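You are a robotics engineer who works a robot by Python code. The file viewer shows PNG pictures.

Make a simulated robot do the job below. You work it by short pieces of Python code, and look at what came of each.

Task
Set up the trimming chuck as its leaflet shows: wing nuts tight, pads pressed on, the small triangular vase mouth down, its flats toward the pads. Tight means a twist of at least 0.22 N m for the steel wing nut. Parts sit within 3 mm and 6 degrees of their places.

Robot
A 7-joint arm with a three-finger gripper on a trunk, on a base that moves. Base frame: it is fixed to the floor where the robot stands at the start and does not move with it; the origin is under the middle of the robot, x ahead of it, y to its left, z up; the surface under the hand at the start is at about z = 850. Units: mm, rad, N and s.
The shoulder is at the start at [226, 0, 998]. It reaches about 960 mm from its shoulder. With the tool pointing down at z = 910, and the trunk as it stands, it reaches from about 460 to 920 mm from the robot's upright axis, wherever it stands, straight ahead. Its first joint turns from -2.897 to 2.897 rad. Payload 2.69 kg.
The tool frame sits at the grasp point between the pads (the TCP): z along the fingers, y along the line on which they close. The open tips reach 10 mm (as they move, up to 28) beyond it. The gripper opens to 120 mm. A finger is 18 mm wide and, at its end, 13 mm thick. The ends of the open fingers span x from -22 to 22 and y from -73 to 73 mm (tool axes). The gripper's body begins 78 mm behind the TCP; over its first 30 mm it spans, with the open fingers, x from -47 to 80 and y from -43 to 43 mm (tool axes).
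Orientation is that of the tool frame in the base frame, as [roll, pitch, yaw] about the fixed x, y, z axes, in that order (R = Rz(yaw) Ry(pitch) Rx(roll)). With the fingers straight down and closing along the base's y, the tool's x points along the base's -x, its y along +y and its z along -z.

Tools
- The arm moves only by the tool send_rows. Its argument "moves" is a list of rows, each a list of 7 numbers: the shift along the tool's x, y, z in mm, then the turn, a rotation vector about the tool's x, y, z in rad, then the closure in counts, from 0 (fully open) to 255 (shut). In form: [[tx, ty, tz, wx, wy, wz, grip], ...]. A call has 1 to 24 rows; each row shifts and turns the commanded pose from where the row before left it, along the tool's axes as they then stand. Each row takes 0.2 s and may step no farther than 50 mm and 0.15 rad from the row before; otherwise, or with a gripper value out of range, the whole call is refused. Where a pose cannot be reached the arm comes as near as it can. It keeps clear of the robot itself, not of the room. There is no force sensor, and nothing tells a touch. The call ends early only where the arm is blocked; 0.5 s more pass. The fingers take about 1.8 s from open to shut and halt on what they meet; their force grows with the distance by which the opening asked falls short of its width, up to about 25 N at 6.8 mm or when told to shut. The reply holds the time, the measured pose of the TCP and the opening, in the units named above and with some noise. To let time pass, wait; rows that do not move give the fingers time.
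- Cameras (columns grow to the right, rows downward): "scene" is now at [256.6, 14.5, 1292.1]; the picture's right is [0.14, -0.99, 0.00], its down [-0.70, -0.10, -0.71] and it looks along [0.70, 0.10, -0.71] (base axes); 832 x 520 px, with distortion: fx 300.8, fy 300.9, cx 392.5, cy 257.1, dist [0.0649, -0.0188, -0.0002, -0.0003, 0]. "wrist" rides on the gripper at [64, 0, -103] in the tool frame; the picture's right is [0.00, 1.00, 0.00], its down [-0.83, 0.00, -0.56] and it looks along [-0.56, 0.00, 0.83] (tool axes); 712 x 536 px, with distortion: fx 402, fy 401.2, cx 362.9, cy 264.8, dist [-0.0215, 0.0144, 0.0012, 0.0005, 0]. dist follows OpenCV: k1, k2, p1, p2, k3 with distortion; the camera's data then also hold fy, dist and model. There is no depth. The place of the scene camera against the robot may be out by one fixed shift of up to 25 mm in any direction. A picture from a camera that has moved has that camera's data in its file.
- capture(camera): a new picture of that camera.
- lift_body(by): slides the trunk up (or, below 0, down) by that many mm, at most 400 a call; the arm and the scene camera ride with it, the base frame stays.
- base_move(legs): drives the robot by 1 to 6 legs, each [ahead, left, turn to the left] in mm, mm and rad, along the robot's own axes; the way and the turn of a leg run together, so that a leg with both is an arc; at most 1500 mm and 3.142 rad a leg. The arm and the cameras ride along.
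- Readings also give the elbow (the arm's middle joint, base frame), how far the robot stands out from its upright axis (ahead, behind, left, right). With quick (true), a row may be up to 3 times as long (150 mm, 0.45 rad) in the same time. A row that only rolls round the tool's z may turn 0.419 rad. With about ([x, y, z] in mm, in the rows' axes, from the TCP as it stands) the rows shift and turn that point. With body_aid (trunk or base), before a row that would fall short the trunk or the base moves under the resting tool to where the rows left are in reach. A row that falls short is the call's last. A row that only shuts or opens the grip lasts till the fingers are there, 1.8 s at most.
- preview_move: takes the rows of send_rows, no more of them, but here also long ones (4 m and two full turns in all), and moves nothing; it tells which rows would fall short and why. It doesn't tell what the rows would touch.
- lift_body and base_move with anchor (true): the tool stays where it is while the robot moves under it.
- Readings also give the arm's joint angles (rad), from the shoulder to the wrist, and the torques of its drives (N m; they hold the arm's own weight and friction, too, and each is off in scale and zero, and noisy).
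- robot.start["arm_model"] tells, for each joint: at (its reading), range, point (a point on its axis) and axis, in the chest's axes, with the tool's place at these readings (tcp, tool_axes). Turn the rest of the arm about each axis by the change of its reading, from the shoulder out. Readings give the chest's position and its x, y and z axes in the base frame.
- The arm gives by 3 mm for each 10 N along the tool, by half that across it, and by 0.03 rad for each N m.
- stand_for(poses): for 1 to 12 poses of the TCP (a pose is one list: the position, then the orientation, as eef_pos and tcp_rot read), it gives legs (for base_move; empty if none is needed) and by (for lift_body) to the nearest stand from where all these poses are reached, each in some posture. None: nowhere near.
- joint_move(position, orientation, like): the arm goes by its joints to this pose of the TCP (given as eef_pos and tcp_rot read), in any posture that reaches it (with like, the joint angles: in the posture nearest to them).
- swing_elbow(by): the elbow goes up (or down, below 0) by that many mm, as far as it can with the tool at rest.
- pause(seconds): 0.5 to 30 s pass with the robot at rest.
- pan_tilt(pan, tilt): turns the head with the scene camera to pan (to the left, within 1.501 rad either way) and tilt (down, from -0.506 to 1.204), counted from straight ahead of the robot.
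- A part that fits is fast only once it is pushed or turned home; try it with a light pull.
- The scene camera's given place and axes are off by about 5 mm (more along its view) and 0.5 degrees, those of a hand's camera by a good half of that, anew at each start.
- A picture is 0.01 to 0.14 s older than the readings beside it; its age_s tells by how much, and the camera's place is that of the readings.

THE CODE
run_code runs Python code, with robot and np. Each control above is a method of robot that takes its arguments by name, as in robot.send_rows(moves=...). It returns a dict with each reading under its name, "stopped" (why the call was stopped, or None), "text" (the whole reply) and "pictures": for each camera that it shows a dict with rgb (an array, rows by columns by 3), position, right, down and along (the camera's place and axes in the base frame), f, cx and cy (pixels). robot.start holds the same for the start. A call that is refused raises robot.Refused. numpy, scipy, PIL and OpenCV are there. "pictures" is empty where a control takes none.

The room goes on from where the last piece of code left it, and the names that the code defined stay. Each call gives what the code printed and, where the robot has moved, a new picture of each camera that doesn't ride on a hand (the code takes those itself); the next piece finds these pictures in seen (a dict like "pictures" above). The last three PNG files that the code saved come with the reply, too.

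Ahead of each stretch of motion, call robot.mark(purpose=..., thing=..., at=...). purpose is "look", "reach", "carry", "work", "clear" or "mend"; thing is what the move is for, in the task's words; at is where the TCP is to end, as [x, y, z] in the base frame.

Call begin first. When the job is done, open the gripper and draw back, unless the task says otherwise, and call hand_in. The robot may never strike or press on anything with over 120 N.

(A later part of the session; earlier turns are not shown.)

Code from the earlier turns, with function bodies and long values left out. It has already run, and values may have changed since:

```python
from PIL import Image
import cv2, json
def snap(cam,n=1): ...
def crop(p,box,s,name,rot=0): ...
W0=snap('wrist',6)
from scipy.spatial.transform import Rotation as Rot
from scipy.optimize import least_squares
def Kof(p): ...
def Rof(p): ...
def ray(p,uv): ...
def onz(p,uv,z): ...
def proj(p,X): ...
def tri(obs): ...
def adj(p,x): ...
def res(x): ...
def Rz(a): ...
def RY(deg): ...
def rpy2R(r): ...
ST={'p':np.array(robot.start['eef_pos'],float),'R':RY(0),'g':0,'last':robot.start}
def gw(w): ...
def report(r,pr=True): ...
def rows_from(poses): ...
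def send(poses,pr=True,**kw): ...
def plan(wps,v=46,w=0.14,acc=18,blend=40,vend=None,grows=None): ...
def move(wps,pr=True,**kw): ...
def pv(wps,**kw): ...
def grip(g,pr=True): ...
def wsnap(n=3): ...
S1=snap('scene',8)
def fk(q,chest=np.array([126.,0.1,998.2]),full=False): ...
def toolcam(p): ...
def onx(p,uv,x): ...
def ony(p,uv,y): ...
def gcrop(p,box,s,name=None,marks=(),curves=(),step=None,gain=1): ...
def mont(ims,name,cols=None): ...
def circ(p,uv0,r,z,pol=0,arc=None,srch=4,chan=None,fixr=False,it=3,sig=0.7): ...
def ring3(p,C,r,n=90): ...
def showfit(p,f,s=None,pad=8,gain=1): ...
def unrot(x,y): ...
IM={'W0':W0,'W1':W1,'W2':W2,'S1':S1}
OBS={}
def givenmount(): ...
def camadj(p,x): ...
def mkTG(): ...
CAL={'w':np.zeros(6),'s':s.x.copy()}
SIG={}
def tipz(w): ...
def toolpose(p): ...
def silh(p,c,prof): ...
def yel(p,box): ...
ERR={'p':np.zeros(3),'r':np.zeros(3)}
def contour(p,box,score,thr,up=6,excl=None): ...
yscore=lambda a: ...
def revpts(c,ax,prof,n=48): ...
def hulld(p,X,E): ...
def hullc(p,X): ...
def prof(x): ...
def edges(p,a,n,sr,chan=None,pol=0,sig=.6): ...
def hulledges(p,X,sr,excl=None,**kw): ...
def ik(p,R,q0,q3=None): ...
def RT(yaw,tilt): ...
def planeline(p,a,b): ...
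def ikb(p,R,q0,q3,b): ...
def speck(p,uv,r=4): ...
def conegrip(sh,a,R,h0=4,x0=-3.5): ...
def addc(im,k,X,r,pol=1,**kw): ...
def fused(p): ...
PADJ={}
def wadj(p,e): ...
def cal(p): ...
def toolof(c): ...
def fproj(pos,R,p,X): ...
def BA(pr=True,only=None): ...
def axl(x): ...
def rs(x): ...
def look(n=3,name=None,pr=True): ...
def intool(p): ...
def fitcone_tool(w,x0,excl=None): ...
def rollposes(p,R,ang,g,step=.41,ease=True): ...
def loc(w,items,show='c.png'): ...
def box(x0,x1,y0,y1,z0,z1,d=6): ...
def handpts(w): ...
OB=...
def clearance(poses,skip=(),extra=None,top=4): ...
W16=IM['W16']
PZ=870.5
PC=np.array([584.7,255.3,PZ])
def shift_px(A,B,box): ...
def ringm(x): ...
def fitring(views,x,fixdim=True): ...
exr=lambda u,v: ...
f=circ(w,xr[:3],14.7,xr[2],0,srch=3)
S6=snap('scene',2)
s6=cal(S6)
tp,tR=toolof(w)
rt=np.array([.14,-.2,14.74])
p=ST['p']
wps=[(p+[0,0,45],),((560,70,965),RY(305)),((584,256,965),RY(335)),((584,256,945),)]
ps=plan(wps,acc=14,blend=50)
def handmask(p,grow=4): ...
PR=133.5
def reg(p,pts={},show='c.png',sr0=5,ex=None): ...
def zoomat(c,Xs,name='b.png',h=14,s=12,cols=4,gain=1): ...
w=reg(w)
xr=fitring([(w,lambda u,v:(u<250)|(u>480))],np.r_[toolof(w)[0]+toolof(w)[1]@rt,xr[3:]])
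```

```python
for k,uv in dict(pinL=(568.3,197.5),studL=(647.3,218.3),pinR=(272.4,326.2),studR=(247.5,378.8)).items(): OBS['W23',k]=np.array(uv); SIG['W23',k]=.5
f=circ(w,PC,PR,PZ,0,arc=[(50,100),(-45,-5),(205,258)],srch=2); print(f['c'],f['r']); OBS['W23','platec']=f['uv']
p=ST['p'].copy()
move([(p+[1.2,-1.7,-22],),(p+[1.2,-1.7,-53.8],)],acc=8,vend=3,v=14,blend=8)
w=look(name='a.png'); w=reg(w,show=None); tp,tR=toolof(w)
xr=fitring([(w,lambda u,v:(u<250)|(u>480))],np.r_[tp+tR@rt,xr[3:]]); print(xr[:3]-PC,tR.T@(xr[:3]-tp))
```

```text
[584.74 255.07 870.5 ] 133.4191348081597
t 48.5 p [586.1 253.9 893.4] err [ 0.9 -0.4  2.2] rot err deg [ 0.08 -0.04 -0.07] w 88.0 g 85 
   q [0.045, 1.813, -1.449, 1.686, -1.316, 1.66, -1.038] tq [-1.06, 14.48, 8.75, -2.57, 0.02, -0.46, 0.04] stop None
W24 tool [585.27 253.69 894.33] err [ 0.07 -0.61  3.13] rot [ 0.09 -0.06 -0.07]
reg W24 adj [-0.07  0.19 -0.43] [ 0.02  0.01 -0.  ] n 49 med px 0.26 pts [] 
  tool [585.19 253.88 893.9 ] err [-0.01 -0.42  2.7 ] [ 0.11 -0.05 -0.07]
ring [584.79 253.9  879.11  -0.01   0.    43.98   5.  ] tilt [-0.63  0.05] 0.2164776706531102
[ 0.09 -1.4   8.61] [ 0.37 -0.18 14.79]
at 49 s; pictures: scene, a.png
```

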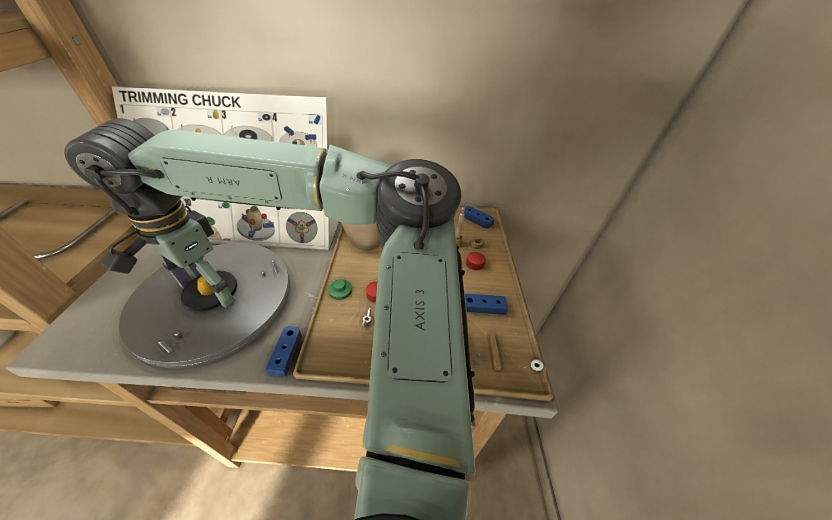

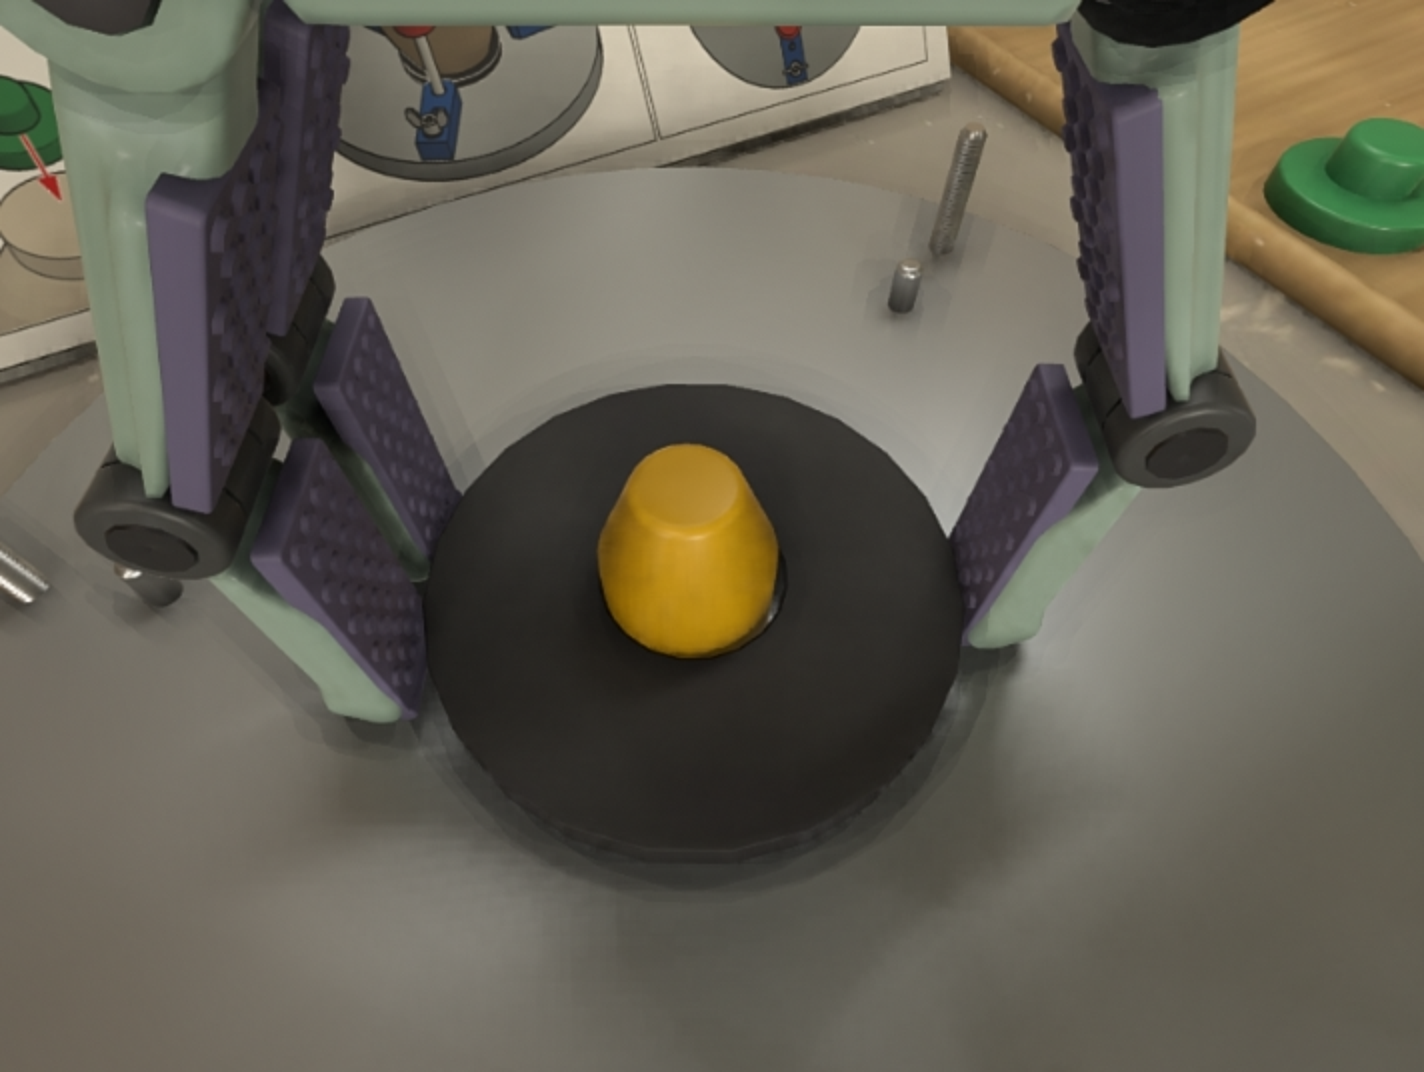

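```python
robot.mark(purpose='clear',thing='black rubber ring',at=[585,254,930])
send([(ST['p']+[0,0,1.5],ST['R'],ST['g']),(ST['p']+[0,0,1.5],ST['R'],gw(99))])
w=look(); w=reg(w,show=None); tp,tR=toolof(w)
xr2=fitring([(w,lambda u,v:(u<250)|(u>480))],xr); print(xr2[:3]-PC,tR.T@(xr2[:3]-tp))
f=circ(w,(584.7,255.3,0),7.3,903.5,0,srch=4); print(f['c'],f['r']); OBS[w['id'],'conetop2']=f['uv']
S7=snap('scene',3); S7['id']='S7'; IM['S7']=S7
gcrop(S7,(170,255,250,320),12,'a.png',gain=1.3)
```

```text
t 49.2 p [586.  254.  893.2] err [ 0.8 -0.3  0.5] rot err deg [ 0.03 -0.01 -0.01] w 98.5 g 45 
   q [0.044, 1.815, -1.45, 1.682, -1.314, 1.662, -1.038] tq [0.27, 15.96, 10.59, -2.51, -0.18, -0.23, 0.08] stop None
W25 tool [585.61 254.3  893.65] err [0.41 0.   0.95] rot [0.03 0.01 0.04]
reg W25 adj [-0.42 -0.41  0.08] [-0.02  0.03  0.  ] n 51 med px 0.28 pts [] 
  tool [585.2  253.9  893.73] err [-0.   -0.4   1.03] [0.   0.04 0.04]
ring [584.83 254.09 877.57  -0.01   0.    43.98   5.  ] tilt [-0.32  0.27] 0.24285906580780647
[ 0.13 -1.21  7.07] [ 0.4   0.02 16.16]
[585.62 254.96 903.5 ] 7.726351206691604
at 49 s; pictures: scene, a.png
```

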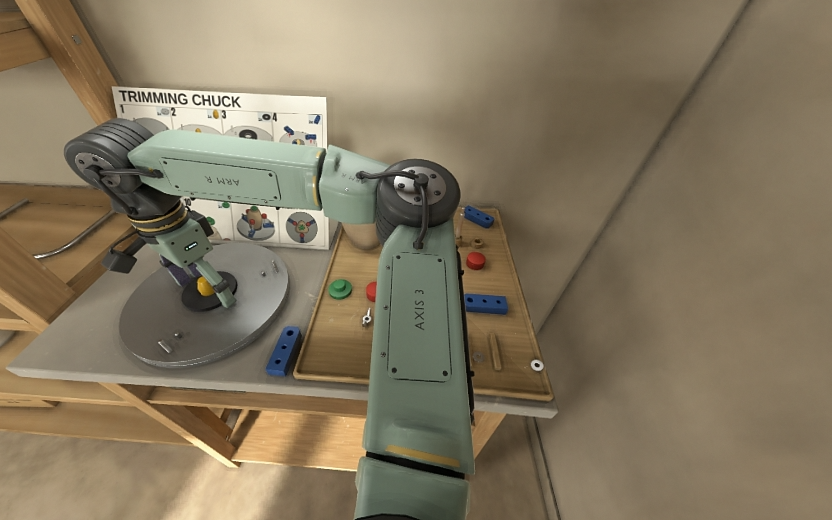

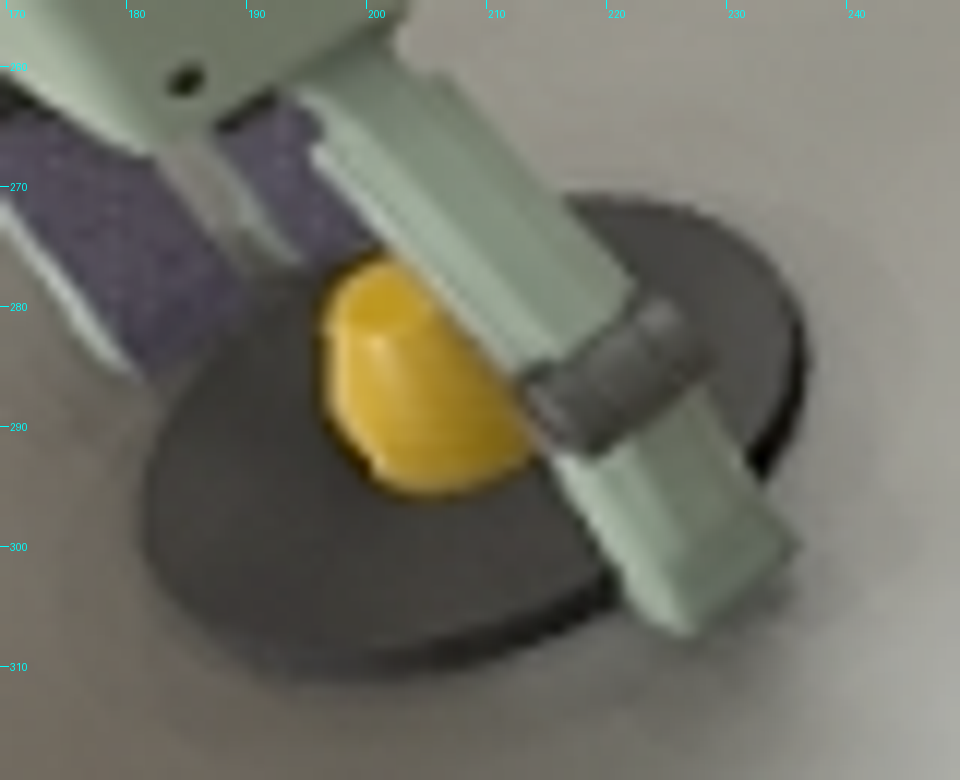

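```python
def ortho(c,x0,x1,y0,y1,z,s=6,name=None,gain=1,marks=(),curves=(),step=10):
    """top view at height z: up = +x, left = +y"""
    from PIL import ImageDraw
    xs=np.arange(x1,x0,-1/s); ys=np.arange(y1,y0,-1/s); Y,Xg=np.meshgrid(ys,xs)
    uv=fproj(c['position'],Rof(c),c,np.c_[Xg.ravel(),Y.ravel(),np.full(Y.size,z)]).reshape(*Y.shape,2).astype(np.float32)
    a=cv2.remap(c['rgb'],uv[...,0],uv[...,1],cv2.INTER_CUBIC)
    if gain!=1: a=np.clip(255*(a/255.)**(1/gain),0,255).astype(np.uint8)
    im=Image.fromarray(a); d=ImageDraw.Draw(im); T=lambda x,y:((y1-y)*s,(x1-x)*s)
    for y in range(int(np.ceil(y0/step)*step),int(y1),step): u=T(0,y)[0]; d.line([u,0,u,8],fill=(0,255,255)); d.text((u+2,8),str(y),fill=(0,255,255))
    for x in range(int(np.ceil(x0/step)*step),int(x1),step): v=T(x,0)[1]; d.line([0,v,8,v],fill=(0,255,255)); d.text((10,v-5),str(x),fill=(0,255,255))
    for m in marks: u,v=T(*m[:2]); d.line([u-5,v,u+5,v],fill=(255,0,255)); d.line([u,v-5,u,v+5],fill=(255,0,255))
    for cu in curves: d.line([T(*q[:2]) for q in cu],fill=(0,255,0))
    if name: im.save(name)
    return im
w0,s1,w16=cal(W0),cal(S1),cal(W16)
mont([ortho(w0,450,560,30,120,866.8),ortho(s1,450,560,30,120,866.8),ortho(w16,450,560,30,120,866.8)],'a.png')
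```

```text
at 49 s; pictures: a.png
```

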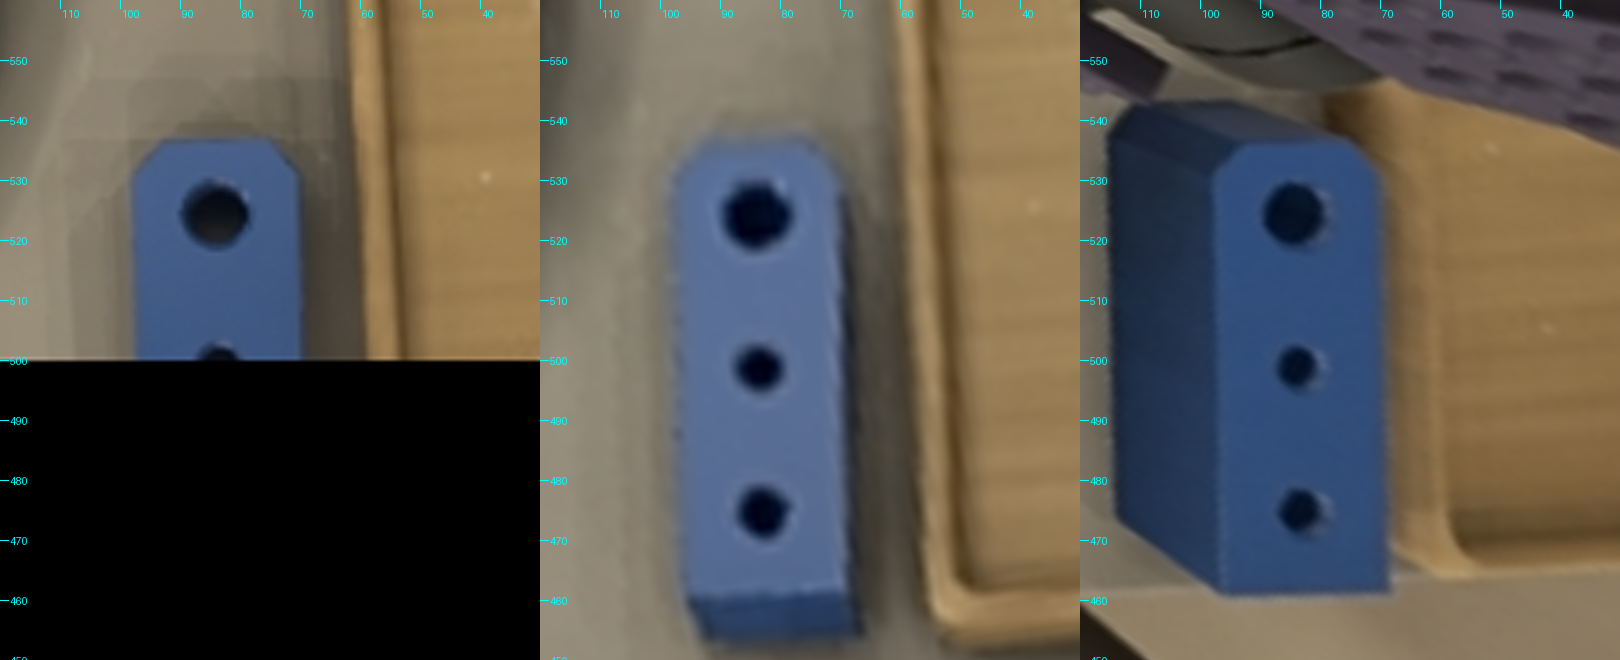

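```python
OB['ring']=(584.8,254.3,44,877.6); OB['tray']=(700,-110,300,858)
robot.mark(purpose='reach',thing='blue slider 1',at=[499,85,883])
p=ST['p']
wps=[(p+[0,0,52],),((500,85,945),RY(271.3),gw(88)),((498.5,85.5,918),None,None)]
ps=plan(wps,acc=14,blend=25); clearance(ps); send(ps)
w=look(name='a.png'); print(ST['last']['elbow'])
X=CAL['X']; o=loc(w,[(k,X[k],r,1,{}) for k,r in(('s1big',5.2),('s1mid',3.3),('s1end',3.4))])
```

```text
clear: [('ring', 10.9), ('plate', 16.7), ('cone', 21.4), ('s1c', 29.8)]
t 52.3 p [499.6  85.5 918.9] err [1.1 0.  0.9] rot err deg [0.34 0.33 0.15] w 88.3 g 68 
   q [0.567, 1.932, -1.246, 2.258, -1.087, 1.573, 0.155] tq [0.26, 10.37, 8.25, -5.06, -0.13, -0.06, 0.0] stop None
W26 tool [498.88  84.69 918.58] err [ 0.38 -0.81  0.58] rot [0.28 0.27 0.17]
[533.8, -273.2, 1135.3]
s1big [524.02  83.35 866.47] d [-0.15 -0.85  0.  ] r 5.19 0.17
s1mid [498.59  82.77 866.46] d [-0.09 -0.77  0.  ] r 3.38 0.1
s1end [474.66  82.27 866.45] d [-0.04 -0.77  0.  ] r 3.61 0.11
at 52 s; pictures: scene, a.png, c.png
```

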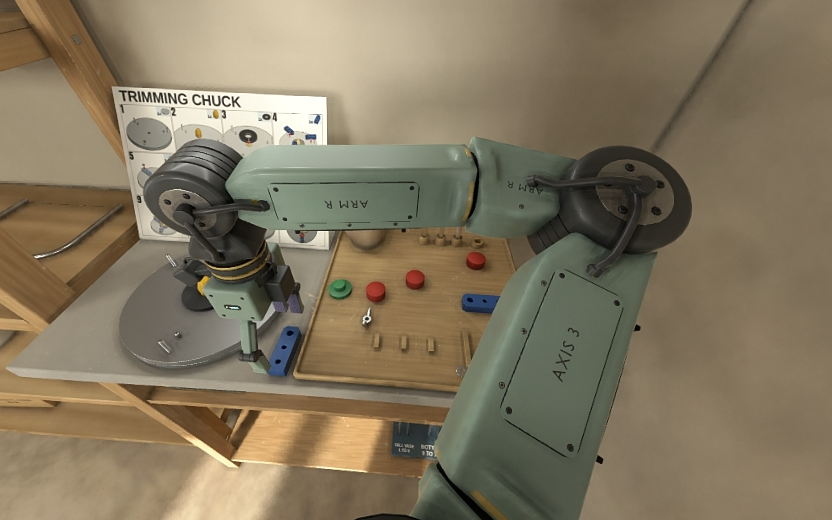

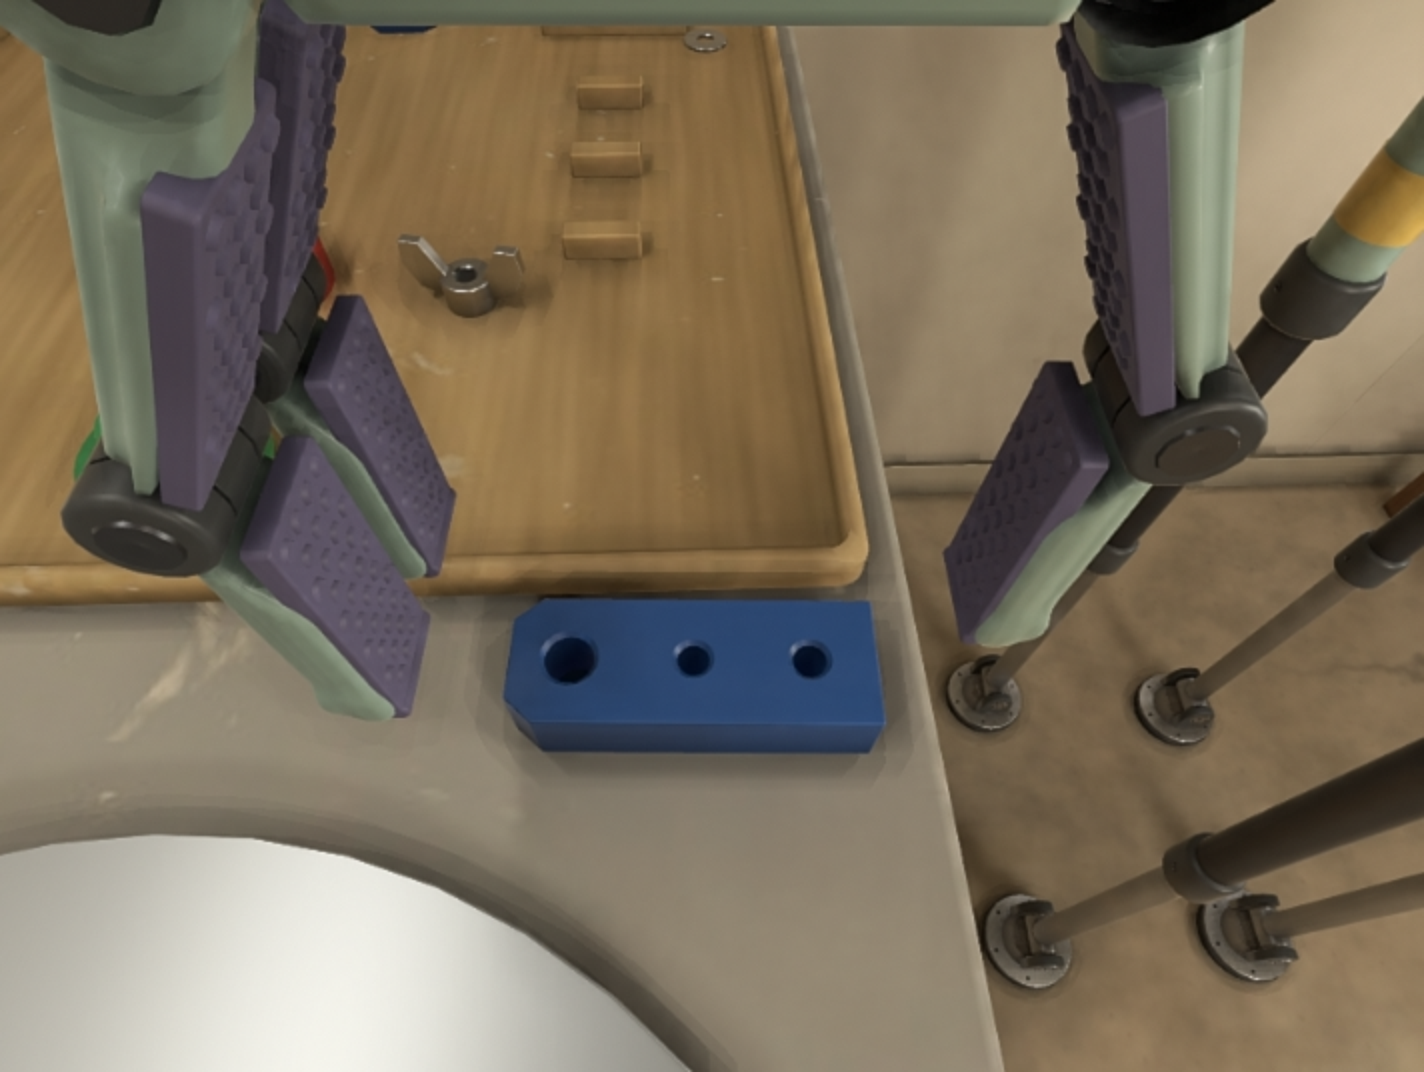

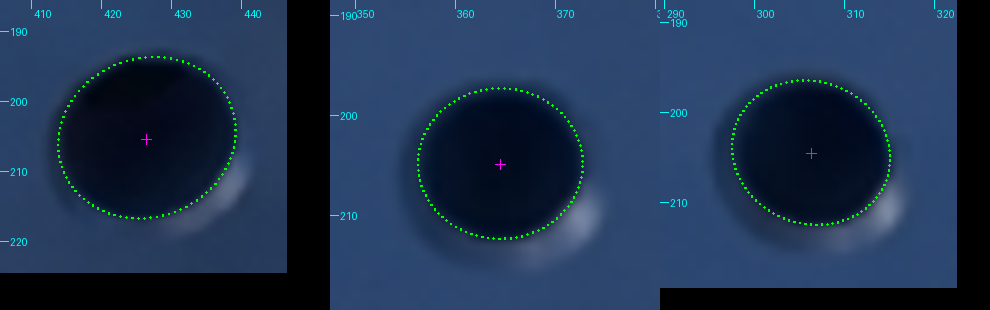

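```python
W26=IM['W26']
for k in o: OBS['W26',k]=o[k]['uv']
ims=[]; addc('W26','nut1',X['nut1'],3.3)
move([(ST['p']+[0,.2,-35.5],)],acc=7,vend=4,v=16); grip(gw(68))
w=look(name='a.png'); tp,tR=toolof(w)
o=loc(w,[(k,X[k],r,1,{}) for k,r in(('s1big',5.2),('s1mid',3.3),('s1end',3.4))],show=None)
mont([ortho(cal(W26),452,546,60,106,867.2,10,gain=1.5),ortho(w,452,546,60,106,867.2,10,gain=1.5)],'b.png')
```

```text
W26 nut1 [567.65 -36.16 866.99] 3.02 0.12
t 53.5 p [498.7  84.7 883. ] err [ 0.2 -1.   0.5] rot err deg [0.22 0.21 0.14] w 88.3 g 68 
   q [0.56, 1.901, -1.33, 2.302, -1.164, 1.518, 0.175] tq [-0.15, 10.72, 8.38, -3.87, -0.03, -0.09, 0.09] stop None
t 54.8 p [498.6  84.8 883.1] err [ 0.1 -0.9  0.6] rot err deg [0.34 0.21 0.14] w 75.8 g 110 
   q [0.56, 1.901, -1.33, 2.302, -1.164, 1.518, 0.175] tq [-0.31, 11.03, 8.38, -4.51, -0.1, -0.12, 0.06] stop None
W27 tool [498.02  84.83 883.52] err [-0.48 -0.87  1.02] rot [0.25 0.23 0.19]
s1big [523.24  83.35 866.47] d [-0.93 -0.84  0.  ] r 5.23 0.17
s1mid [497.85  82.82 866.46] d [-0.84 -0.72  0.  ] r 3.39 0.11
s1end [473.94  82.27 866.45] d [-0.76 -0.78  0.  ] r 3.58 0.16
at 55 s; pictures: scene, a.png, b.png
```

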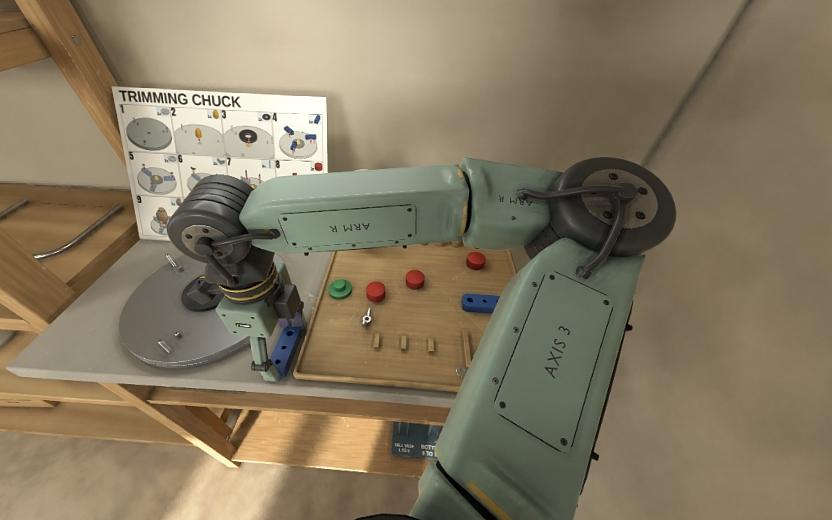

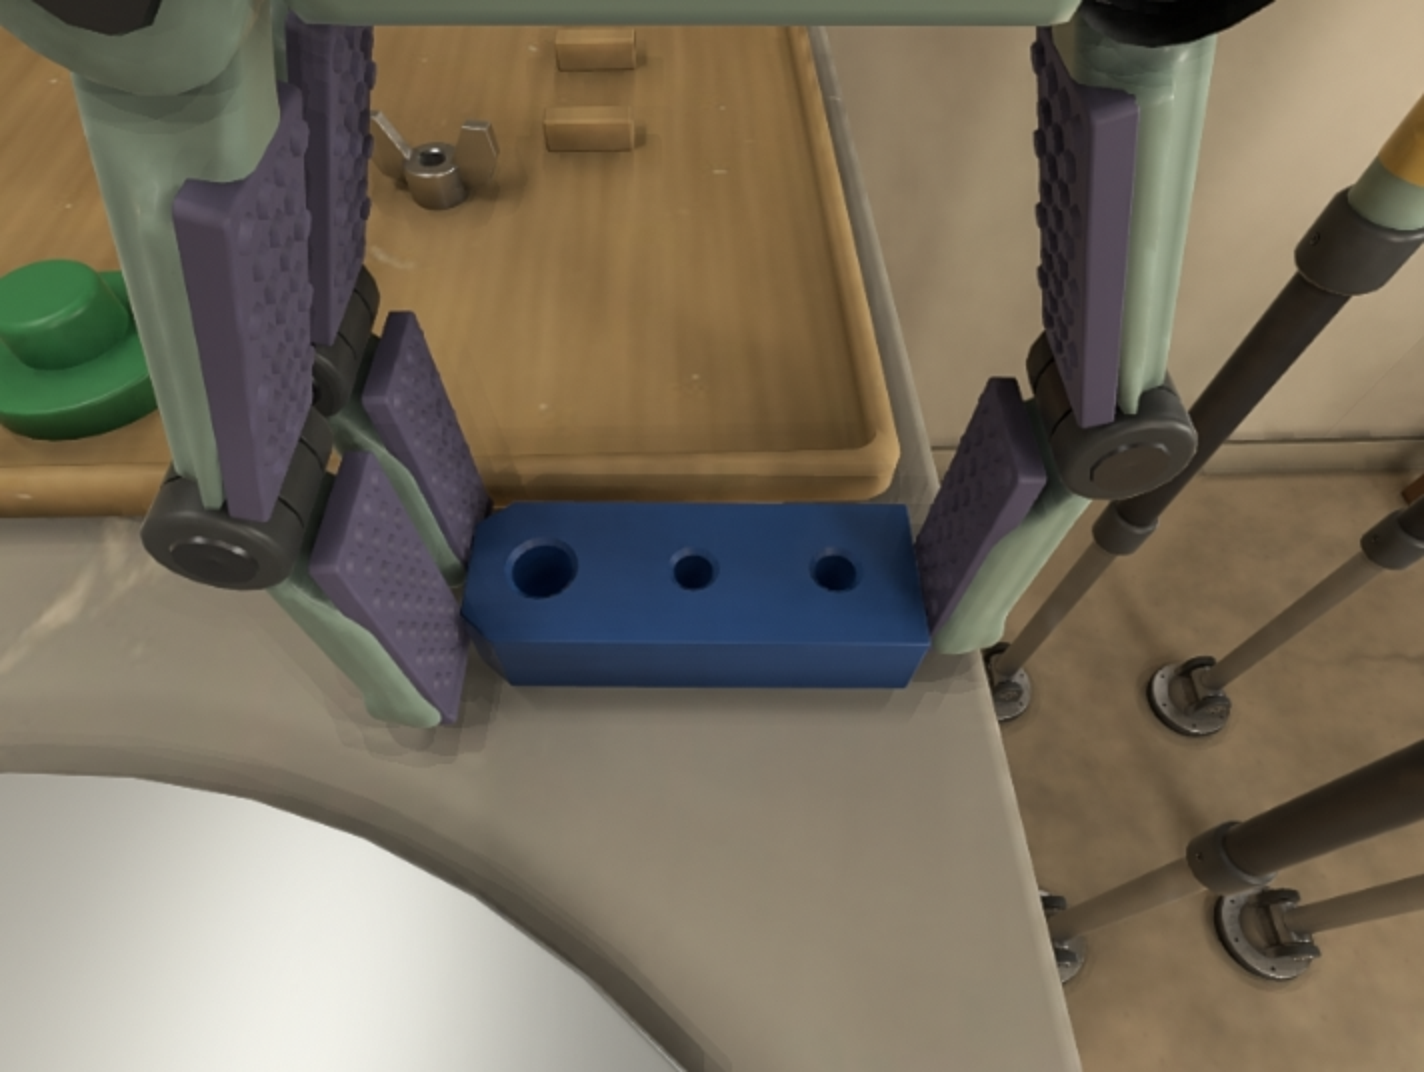

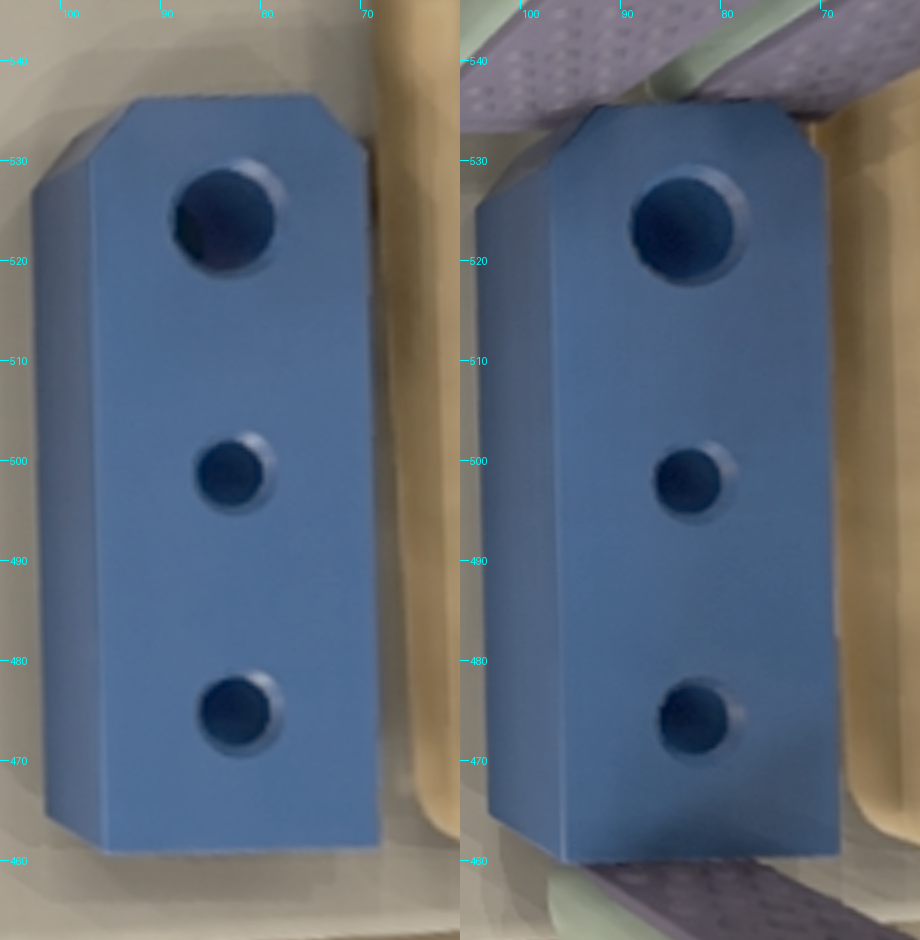

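```python
def inhand(w,o):
    tp,tR=toolof(w); return {k:tR.T@(f['c']-tp) for k,f in o.items()}
H=inhand(w,o); print(H)
BA(only=['hole','platec','pinL','pinN','pinR','studL','studN','studR','s1mid','s2mid','s3mid','sp1','nut1'])
X=CAL['X']
def sym(x,r,k): a=x[2]+np.radians({'N':180,'R':-60,'L':60}[k]); return np.array([x[0]+r*np.cos(a),x[1]+r*np.sin(a)])
s=least_squares(lambda x:np.ravel([sym(x,x[3+j],k)-X[n+k][:2] for j,n in enumerate(('pin','stud')) for k in 'NRL']+[x[:2]-X['platec'][:2],x[:2]-X['hole'][:2]]),[585,255,.05,92,116]); print(s.x,np.degrees(s.x[2]),s.fun)
SY=s.x.copy()
```

```text
{'s1big': array([-2.2 , 25.23, 16.95]), 's1mid': array([-2.07, -0.16, 17.05]), 's1end': array([ -2.01, -24.08,  17.15])}
cost 34.2 wrist [-0.14 -6.03  0.78] [ 0.02 -0.09  0.17] sd [0.17 0.31 0.42] [0.06 0.06 0.05] 
scene [ 12.54 -10.35  15.03] [-0.1  -0.46 -0.21] cam in tool [ 68.96  -0.85 -98.64] given [  64.38   -0.69 -102.64]
tips dy,dx [0.12 0.03] [119.9, 79.5, 59.6] [ 9.4  22.86 26.34]
hole [584.81 255.26 870.48] sd [0.32 0.33 0.69] maxres 0.35
nut1 [567.92 -35.65 866.87] sd [0.31 0.38 0.55] maxres 0.12
pinL [625.83 337.86 880.91] sd [0.49 0.49 0.73] maxres 0.67
pinN [492.67 250.15 880.92] sd [0.56 0.47 0.73] maxres 0.23
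pinR [635.4  178.24 880.89] sd [0.37 0.41 0.72] maxres 0.5
platec [584.57 255.26 870.63] sd [0.3  0.31 0.69] maxres 0.55
s1mid [498.79  83.47 866.66] sd [0.28 0.38 0.62] maxres 0.11
s2mid [ 629.87 -237.4   874.11] sd [0.29 0.28 0.46] maxres 0.21
s3mid [ 891.93 -241.49  874.13] sd [0.38 0.22 0.45] maxres 0.27
sp1 [ 756.72 -288.98  857.4 ] sd [0.29 0.27 0.67] maxres 0.1
studL [636.63 359.58 900.15] sd [0.52 0.54 0.69] maxres 0.34
studN [469.23 248.78 900.14] sd [0.61 0.48 0.68] maxres 0.48
studR [648.41 158.62 900.16] sd [0.38 0.42 0.66] maxres 0.42
[584.69 255.47   0.06  92.22 115.98] 3.372011464401029 [-0.03 -0.1   0.02  0.21  0.2   0.04 -0.31 -0.13  0.08 -0.01  0.04 -0.43  0.12  0.21 -0.11  0.21]
at 55 s; pictures: none, as the robot has not moved
```

```python
PC=np.array([584.7,255.4,PZ]); AZ={k:3.37+a for k,a in{'N':180,'R':-60,'L':60}.items()}
def at(k,r,z): a=np.radians(AZ[k]); return np.array([PC[0]+r*np.cos(a),PC[1]+r*np.sin(a),z])
def setmap():
    for k in'NRL': CAL['X']['pin'+k]=at(k,92.1,880.9); CAL['X']['stud'+k]=at(k,116.05,900.15)
setmap()
w=cal(IM['W27']); X=CAL['X']; o=loc(w,[(k,X[k],r,1,{}) for k,r in(('s1big',5.2),('s1mid',3.3),('s1end',3.4))],show=None); H=inhand(w,o); print(H)
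for k in('s1a','s1b','s1c'): del OB[k]
def slidertarget(k,big,mid,end,yaw0):
    """tool xy and yaw that put the holes on pin and stud"""
    v=(big-end)[:2]; R=RY(yaw0); d=R[:2,:2]@v; yaw=yaw0+(AZ[k]+180-np.degrees(np.arctan2(d[1],d[0]))+180)%360-180
    R=RY(yaw); c=(at(k,92.1,0)+at(k,116.05,0))/2-R@((mid+end)/2); return c[:2],yaw
xy,yaw=slidertarget('N',H['s1big'],H['s1mid'],H['s1end'],273); print(xy,yaw)
robot.mark(purpose='carry',thing='blue slider 1',at=[xy[0],xy[1],904])
p=ST['p']
wps=[(p+[0,3,62],),((xy[0],xy[1],955),RY(yaw-.1)),((xy[0]-.3,xy[1],945),)]
ps=plan(wps,acc=12,vend=6,blend=30); clearance(ps,extra=box(-16,12,-38,38,16,34)); send(ps)
w=look(name='a.png'); w=reg(w); zoomat(w,['pinN','studN',at('N',116,PZ),at('N',92,PZ),'studR','pinR'],h=18,s=10,cols=3)
```

```text
s1big [523.23  83.56 866.67] d [-0.97 -0.51  0.  ] r 5.21 0.17
s1mid [497.91  83.03 866.66] d [-0.88 -0.43  0.  ] r 3.39 0.11
s1end [474.07  82.48 866.66] d [-0.82 -0.48  0.  ] r 3.57 0.15
{'s1big': array([-2.03, 25.13, 16.71]), 's1mid': array([-1.9 , -0.19, 16.83]), 's1end': array([ -1.83, -24.04,  16.92])}
[492.78 251.91] 273.6007704486384
clear: [('tray', 2.3), ('studN', 11.0), ('plate', 17.9), ('cone', 34.9)]
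t 57.3 p [493.1 252.7 946.9] err [0.62 0.79 1.9 ] rot err deg [0.16 0.22 0.01] w 75.8 g 110 
   q [0.024, 1.922, -1.346, 1.841, -1.168, 1.677, 0.248] tq [0.13, 14.04, 10.12, -4.2, -0.02, -0.1, 0.03] stop None
W28 tool [492.62 252.31 946.89] err [0.14 0.4  1.89] rot [ 0.2   0.18 -0.01]
reg W28 adj [ 0.49 -0.44 -0.49] [ 0.01  0.02 -0.01] n 69 med px 0.26 pts [] 
  tool [493.11 251.87 946.4 ] err [ 0.63 -0.04  1.4 ] [ 0.2   0.2  -0.02]
at 57 s; pictures: scene, a.png, c.png, b.png
```

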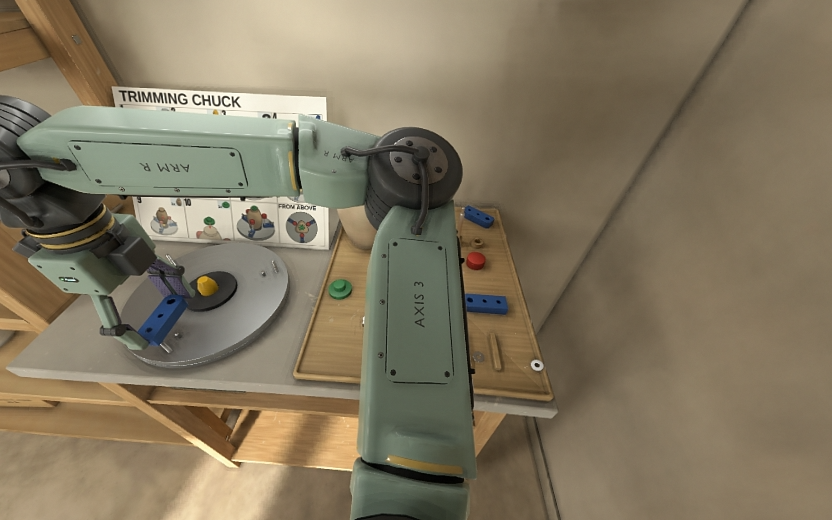

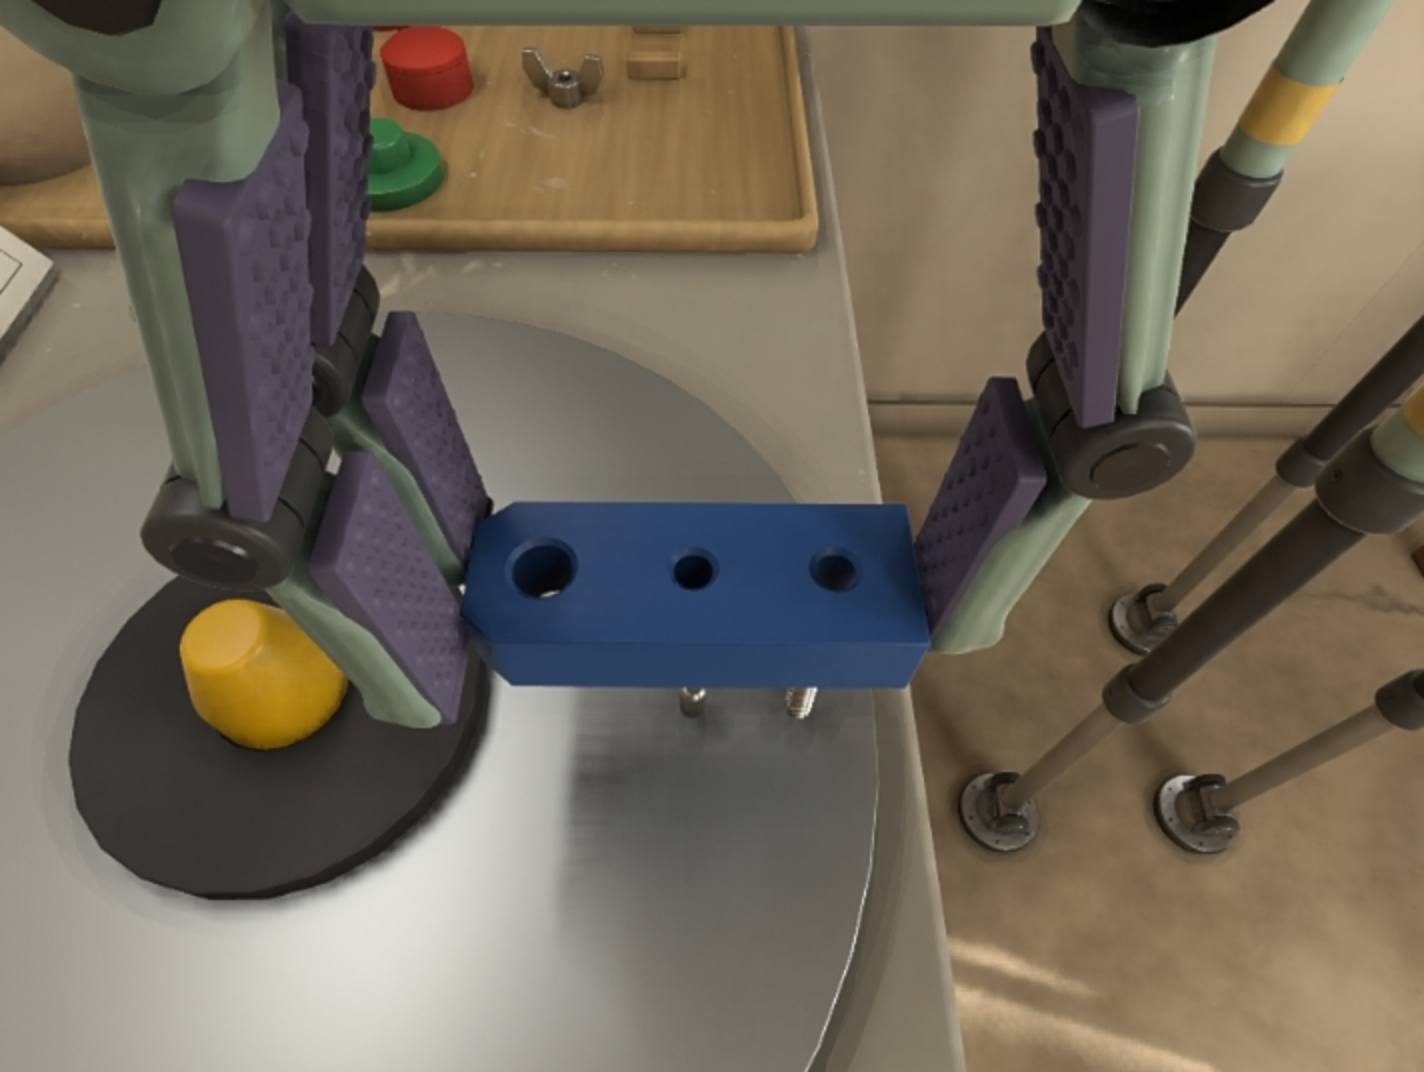

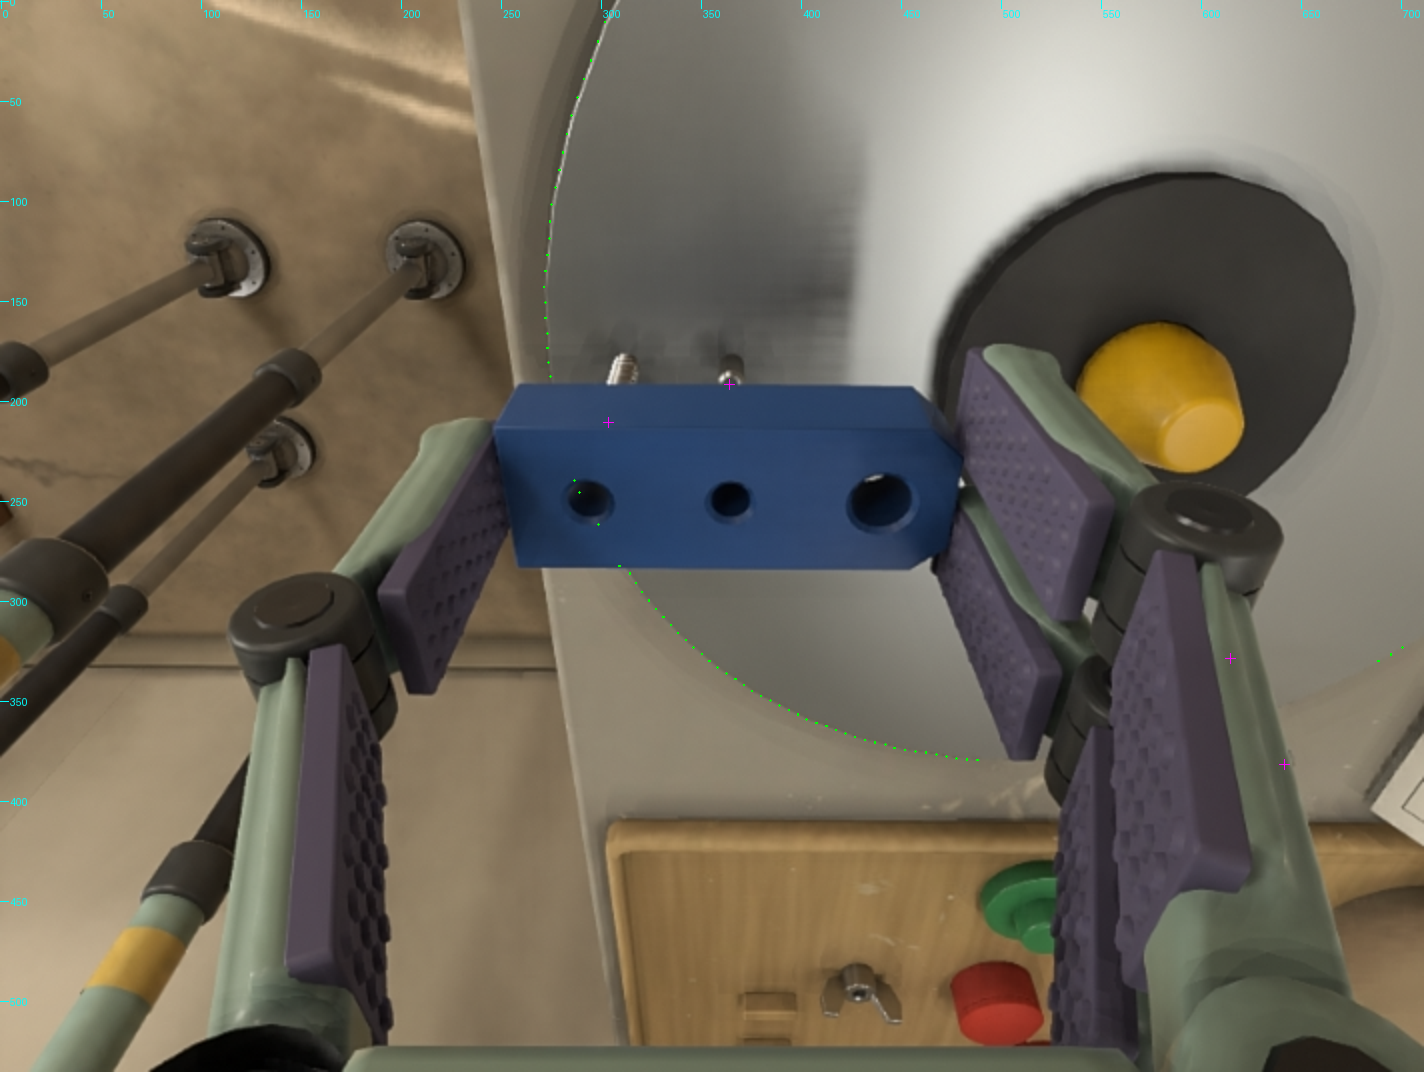

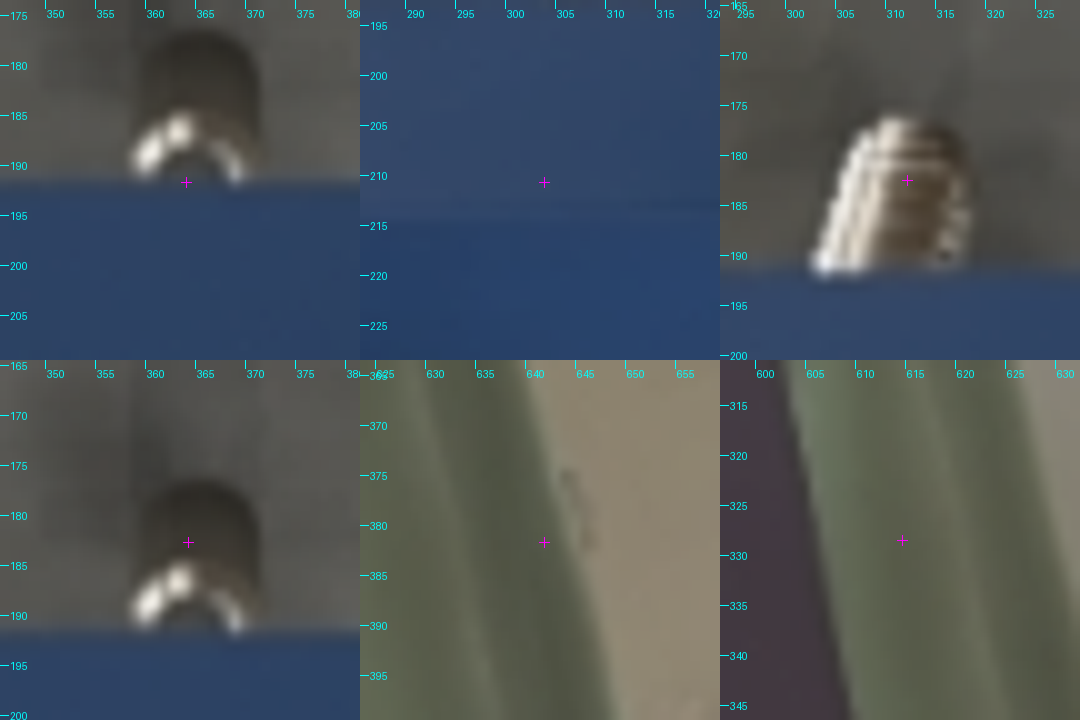

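```python
def slidercheck(w,H):
    tp,tR=toolof(w); o={}
    for k,h in H.items(): o[k]=circ(w,tp+tR@h,5.2 if 'big' in k else 3.45,(tp+tR@h)[2],1,srch=3)
    print('in-hand shift',[np.round(tR.T@(o[k]['c']-tp)-H[k],2)[:2] for k in H]); return o
o=slidercheck(w,H); print({k:f['c'] for k,f in o.items()},at('N',92.1,0),at('N',116.05,0))
move([(ST['p']+[-.1,0,-19],)],acc=4,vend=2,v=7)
w=look(); w=reg(w,show=None,ex=lambda u,v:(v>188)&(v<288)&(u>240)&(u<490)); o=slidercheck(w,H)
```

```text
in-hand shift [array([-0.02,  0.05]), array([-0.01,  0.05]), array([0.01, 0.11])]
{'s1big': array([518.31, 251.42, 929.59]), 's1mid': array([493.02, 250.01, 929.56]), 's1end': array([469.27, 248.66, 929.54])} [492.76 249.99   0.  ] [468.85 248.58   0.  ]
t 58.4 p [493.3 252.7 927. ] err [0.92 0.79 1.  ] rot err deg [0.16 0.22 0.01] w 75.8 g 110 
   q [0.026, 1.901, -1.375, 1.866, -1.196, 1.649, 0.257] tq [0.34, 13.94, 9.92, -4.08, -0.16, -0.15, 0.04] stop None
W29 tool [493.63 252.26 927.64] err [1.25 0.35 1.64] rot [0.2  0.2  0.04]
reg W29 adj [-0.39 -0.44 -0.55] [ 0.02  0.1  -0.01] n 64 med px 0.2 pts [] 
  tool [493.24 251.82 927.09] err [ 0.87 -0.08  1.09] [0.22 0.3  0.02]
in-hand shift [array([ 0.  , -0.17]), array([0.04, 0.  ]), array([-0.53,  0.71])]
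at 58 s; pictures: scene
```

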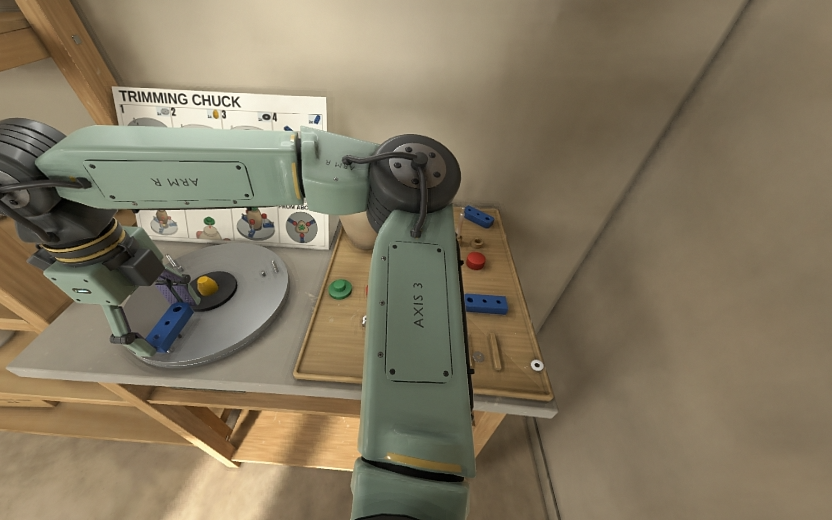

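```python
move([(ST['p']+[-.2,0,-23.8],)],acc=5,vend=2,v=7)
w=look(name='a.png'); w=reg(w,show=None,ex=lambda u,v:(v>188)&(v<288)&(u>240)&(u<490)); o=slidercheck(w,H); print({k:f['c'] for k,f in o.items()})
```

```text
t 59.7 p [493.5 251.2 904.2] err [ 1.32 -0.71  2.  ] rot err deg [0.27 0.22 0.01] w 75.8 g 110 
   q [0.028, 1.874, -1.41, 1.894, -1.229, 1.616, 0.267] tq [-0.75, 12.83, 7.49, -3.32, -0.28, -0.11, -0.01] stop None
W30 tool [493.04 251.72 904.53] err [ 0.87 -0.19  2.33] rot [0.26 0.2  0.  ]
reg W30 adj [-0.51 -0.17 -0.19] [ 0.02  0.03 -0.01] n 61 med px 0.21 pts [] 
  tool [492.54 251.55 904.34] err [ 0.36 -0.36  2.14] [ 0.29  0.23 -0.  ]
in-hand shift [array([-0.08, -0.17]), array([ 0.04, -0.02]), array([-0.53, -0.19])]
{'s1big': array([517.51, 251.05, 887.53]), 's1mid': array([492.37, 249.76, 887.51]), 's1end': array([468.44, 247.8 , 887.5 ])}
at 60 s; pictures: scene, a.png
```

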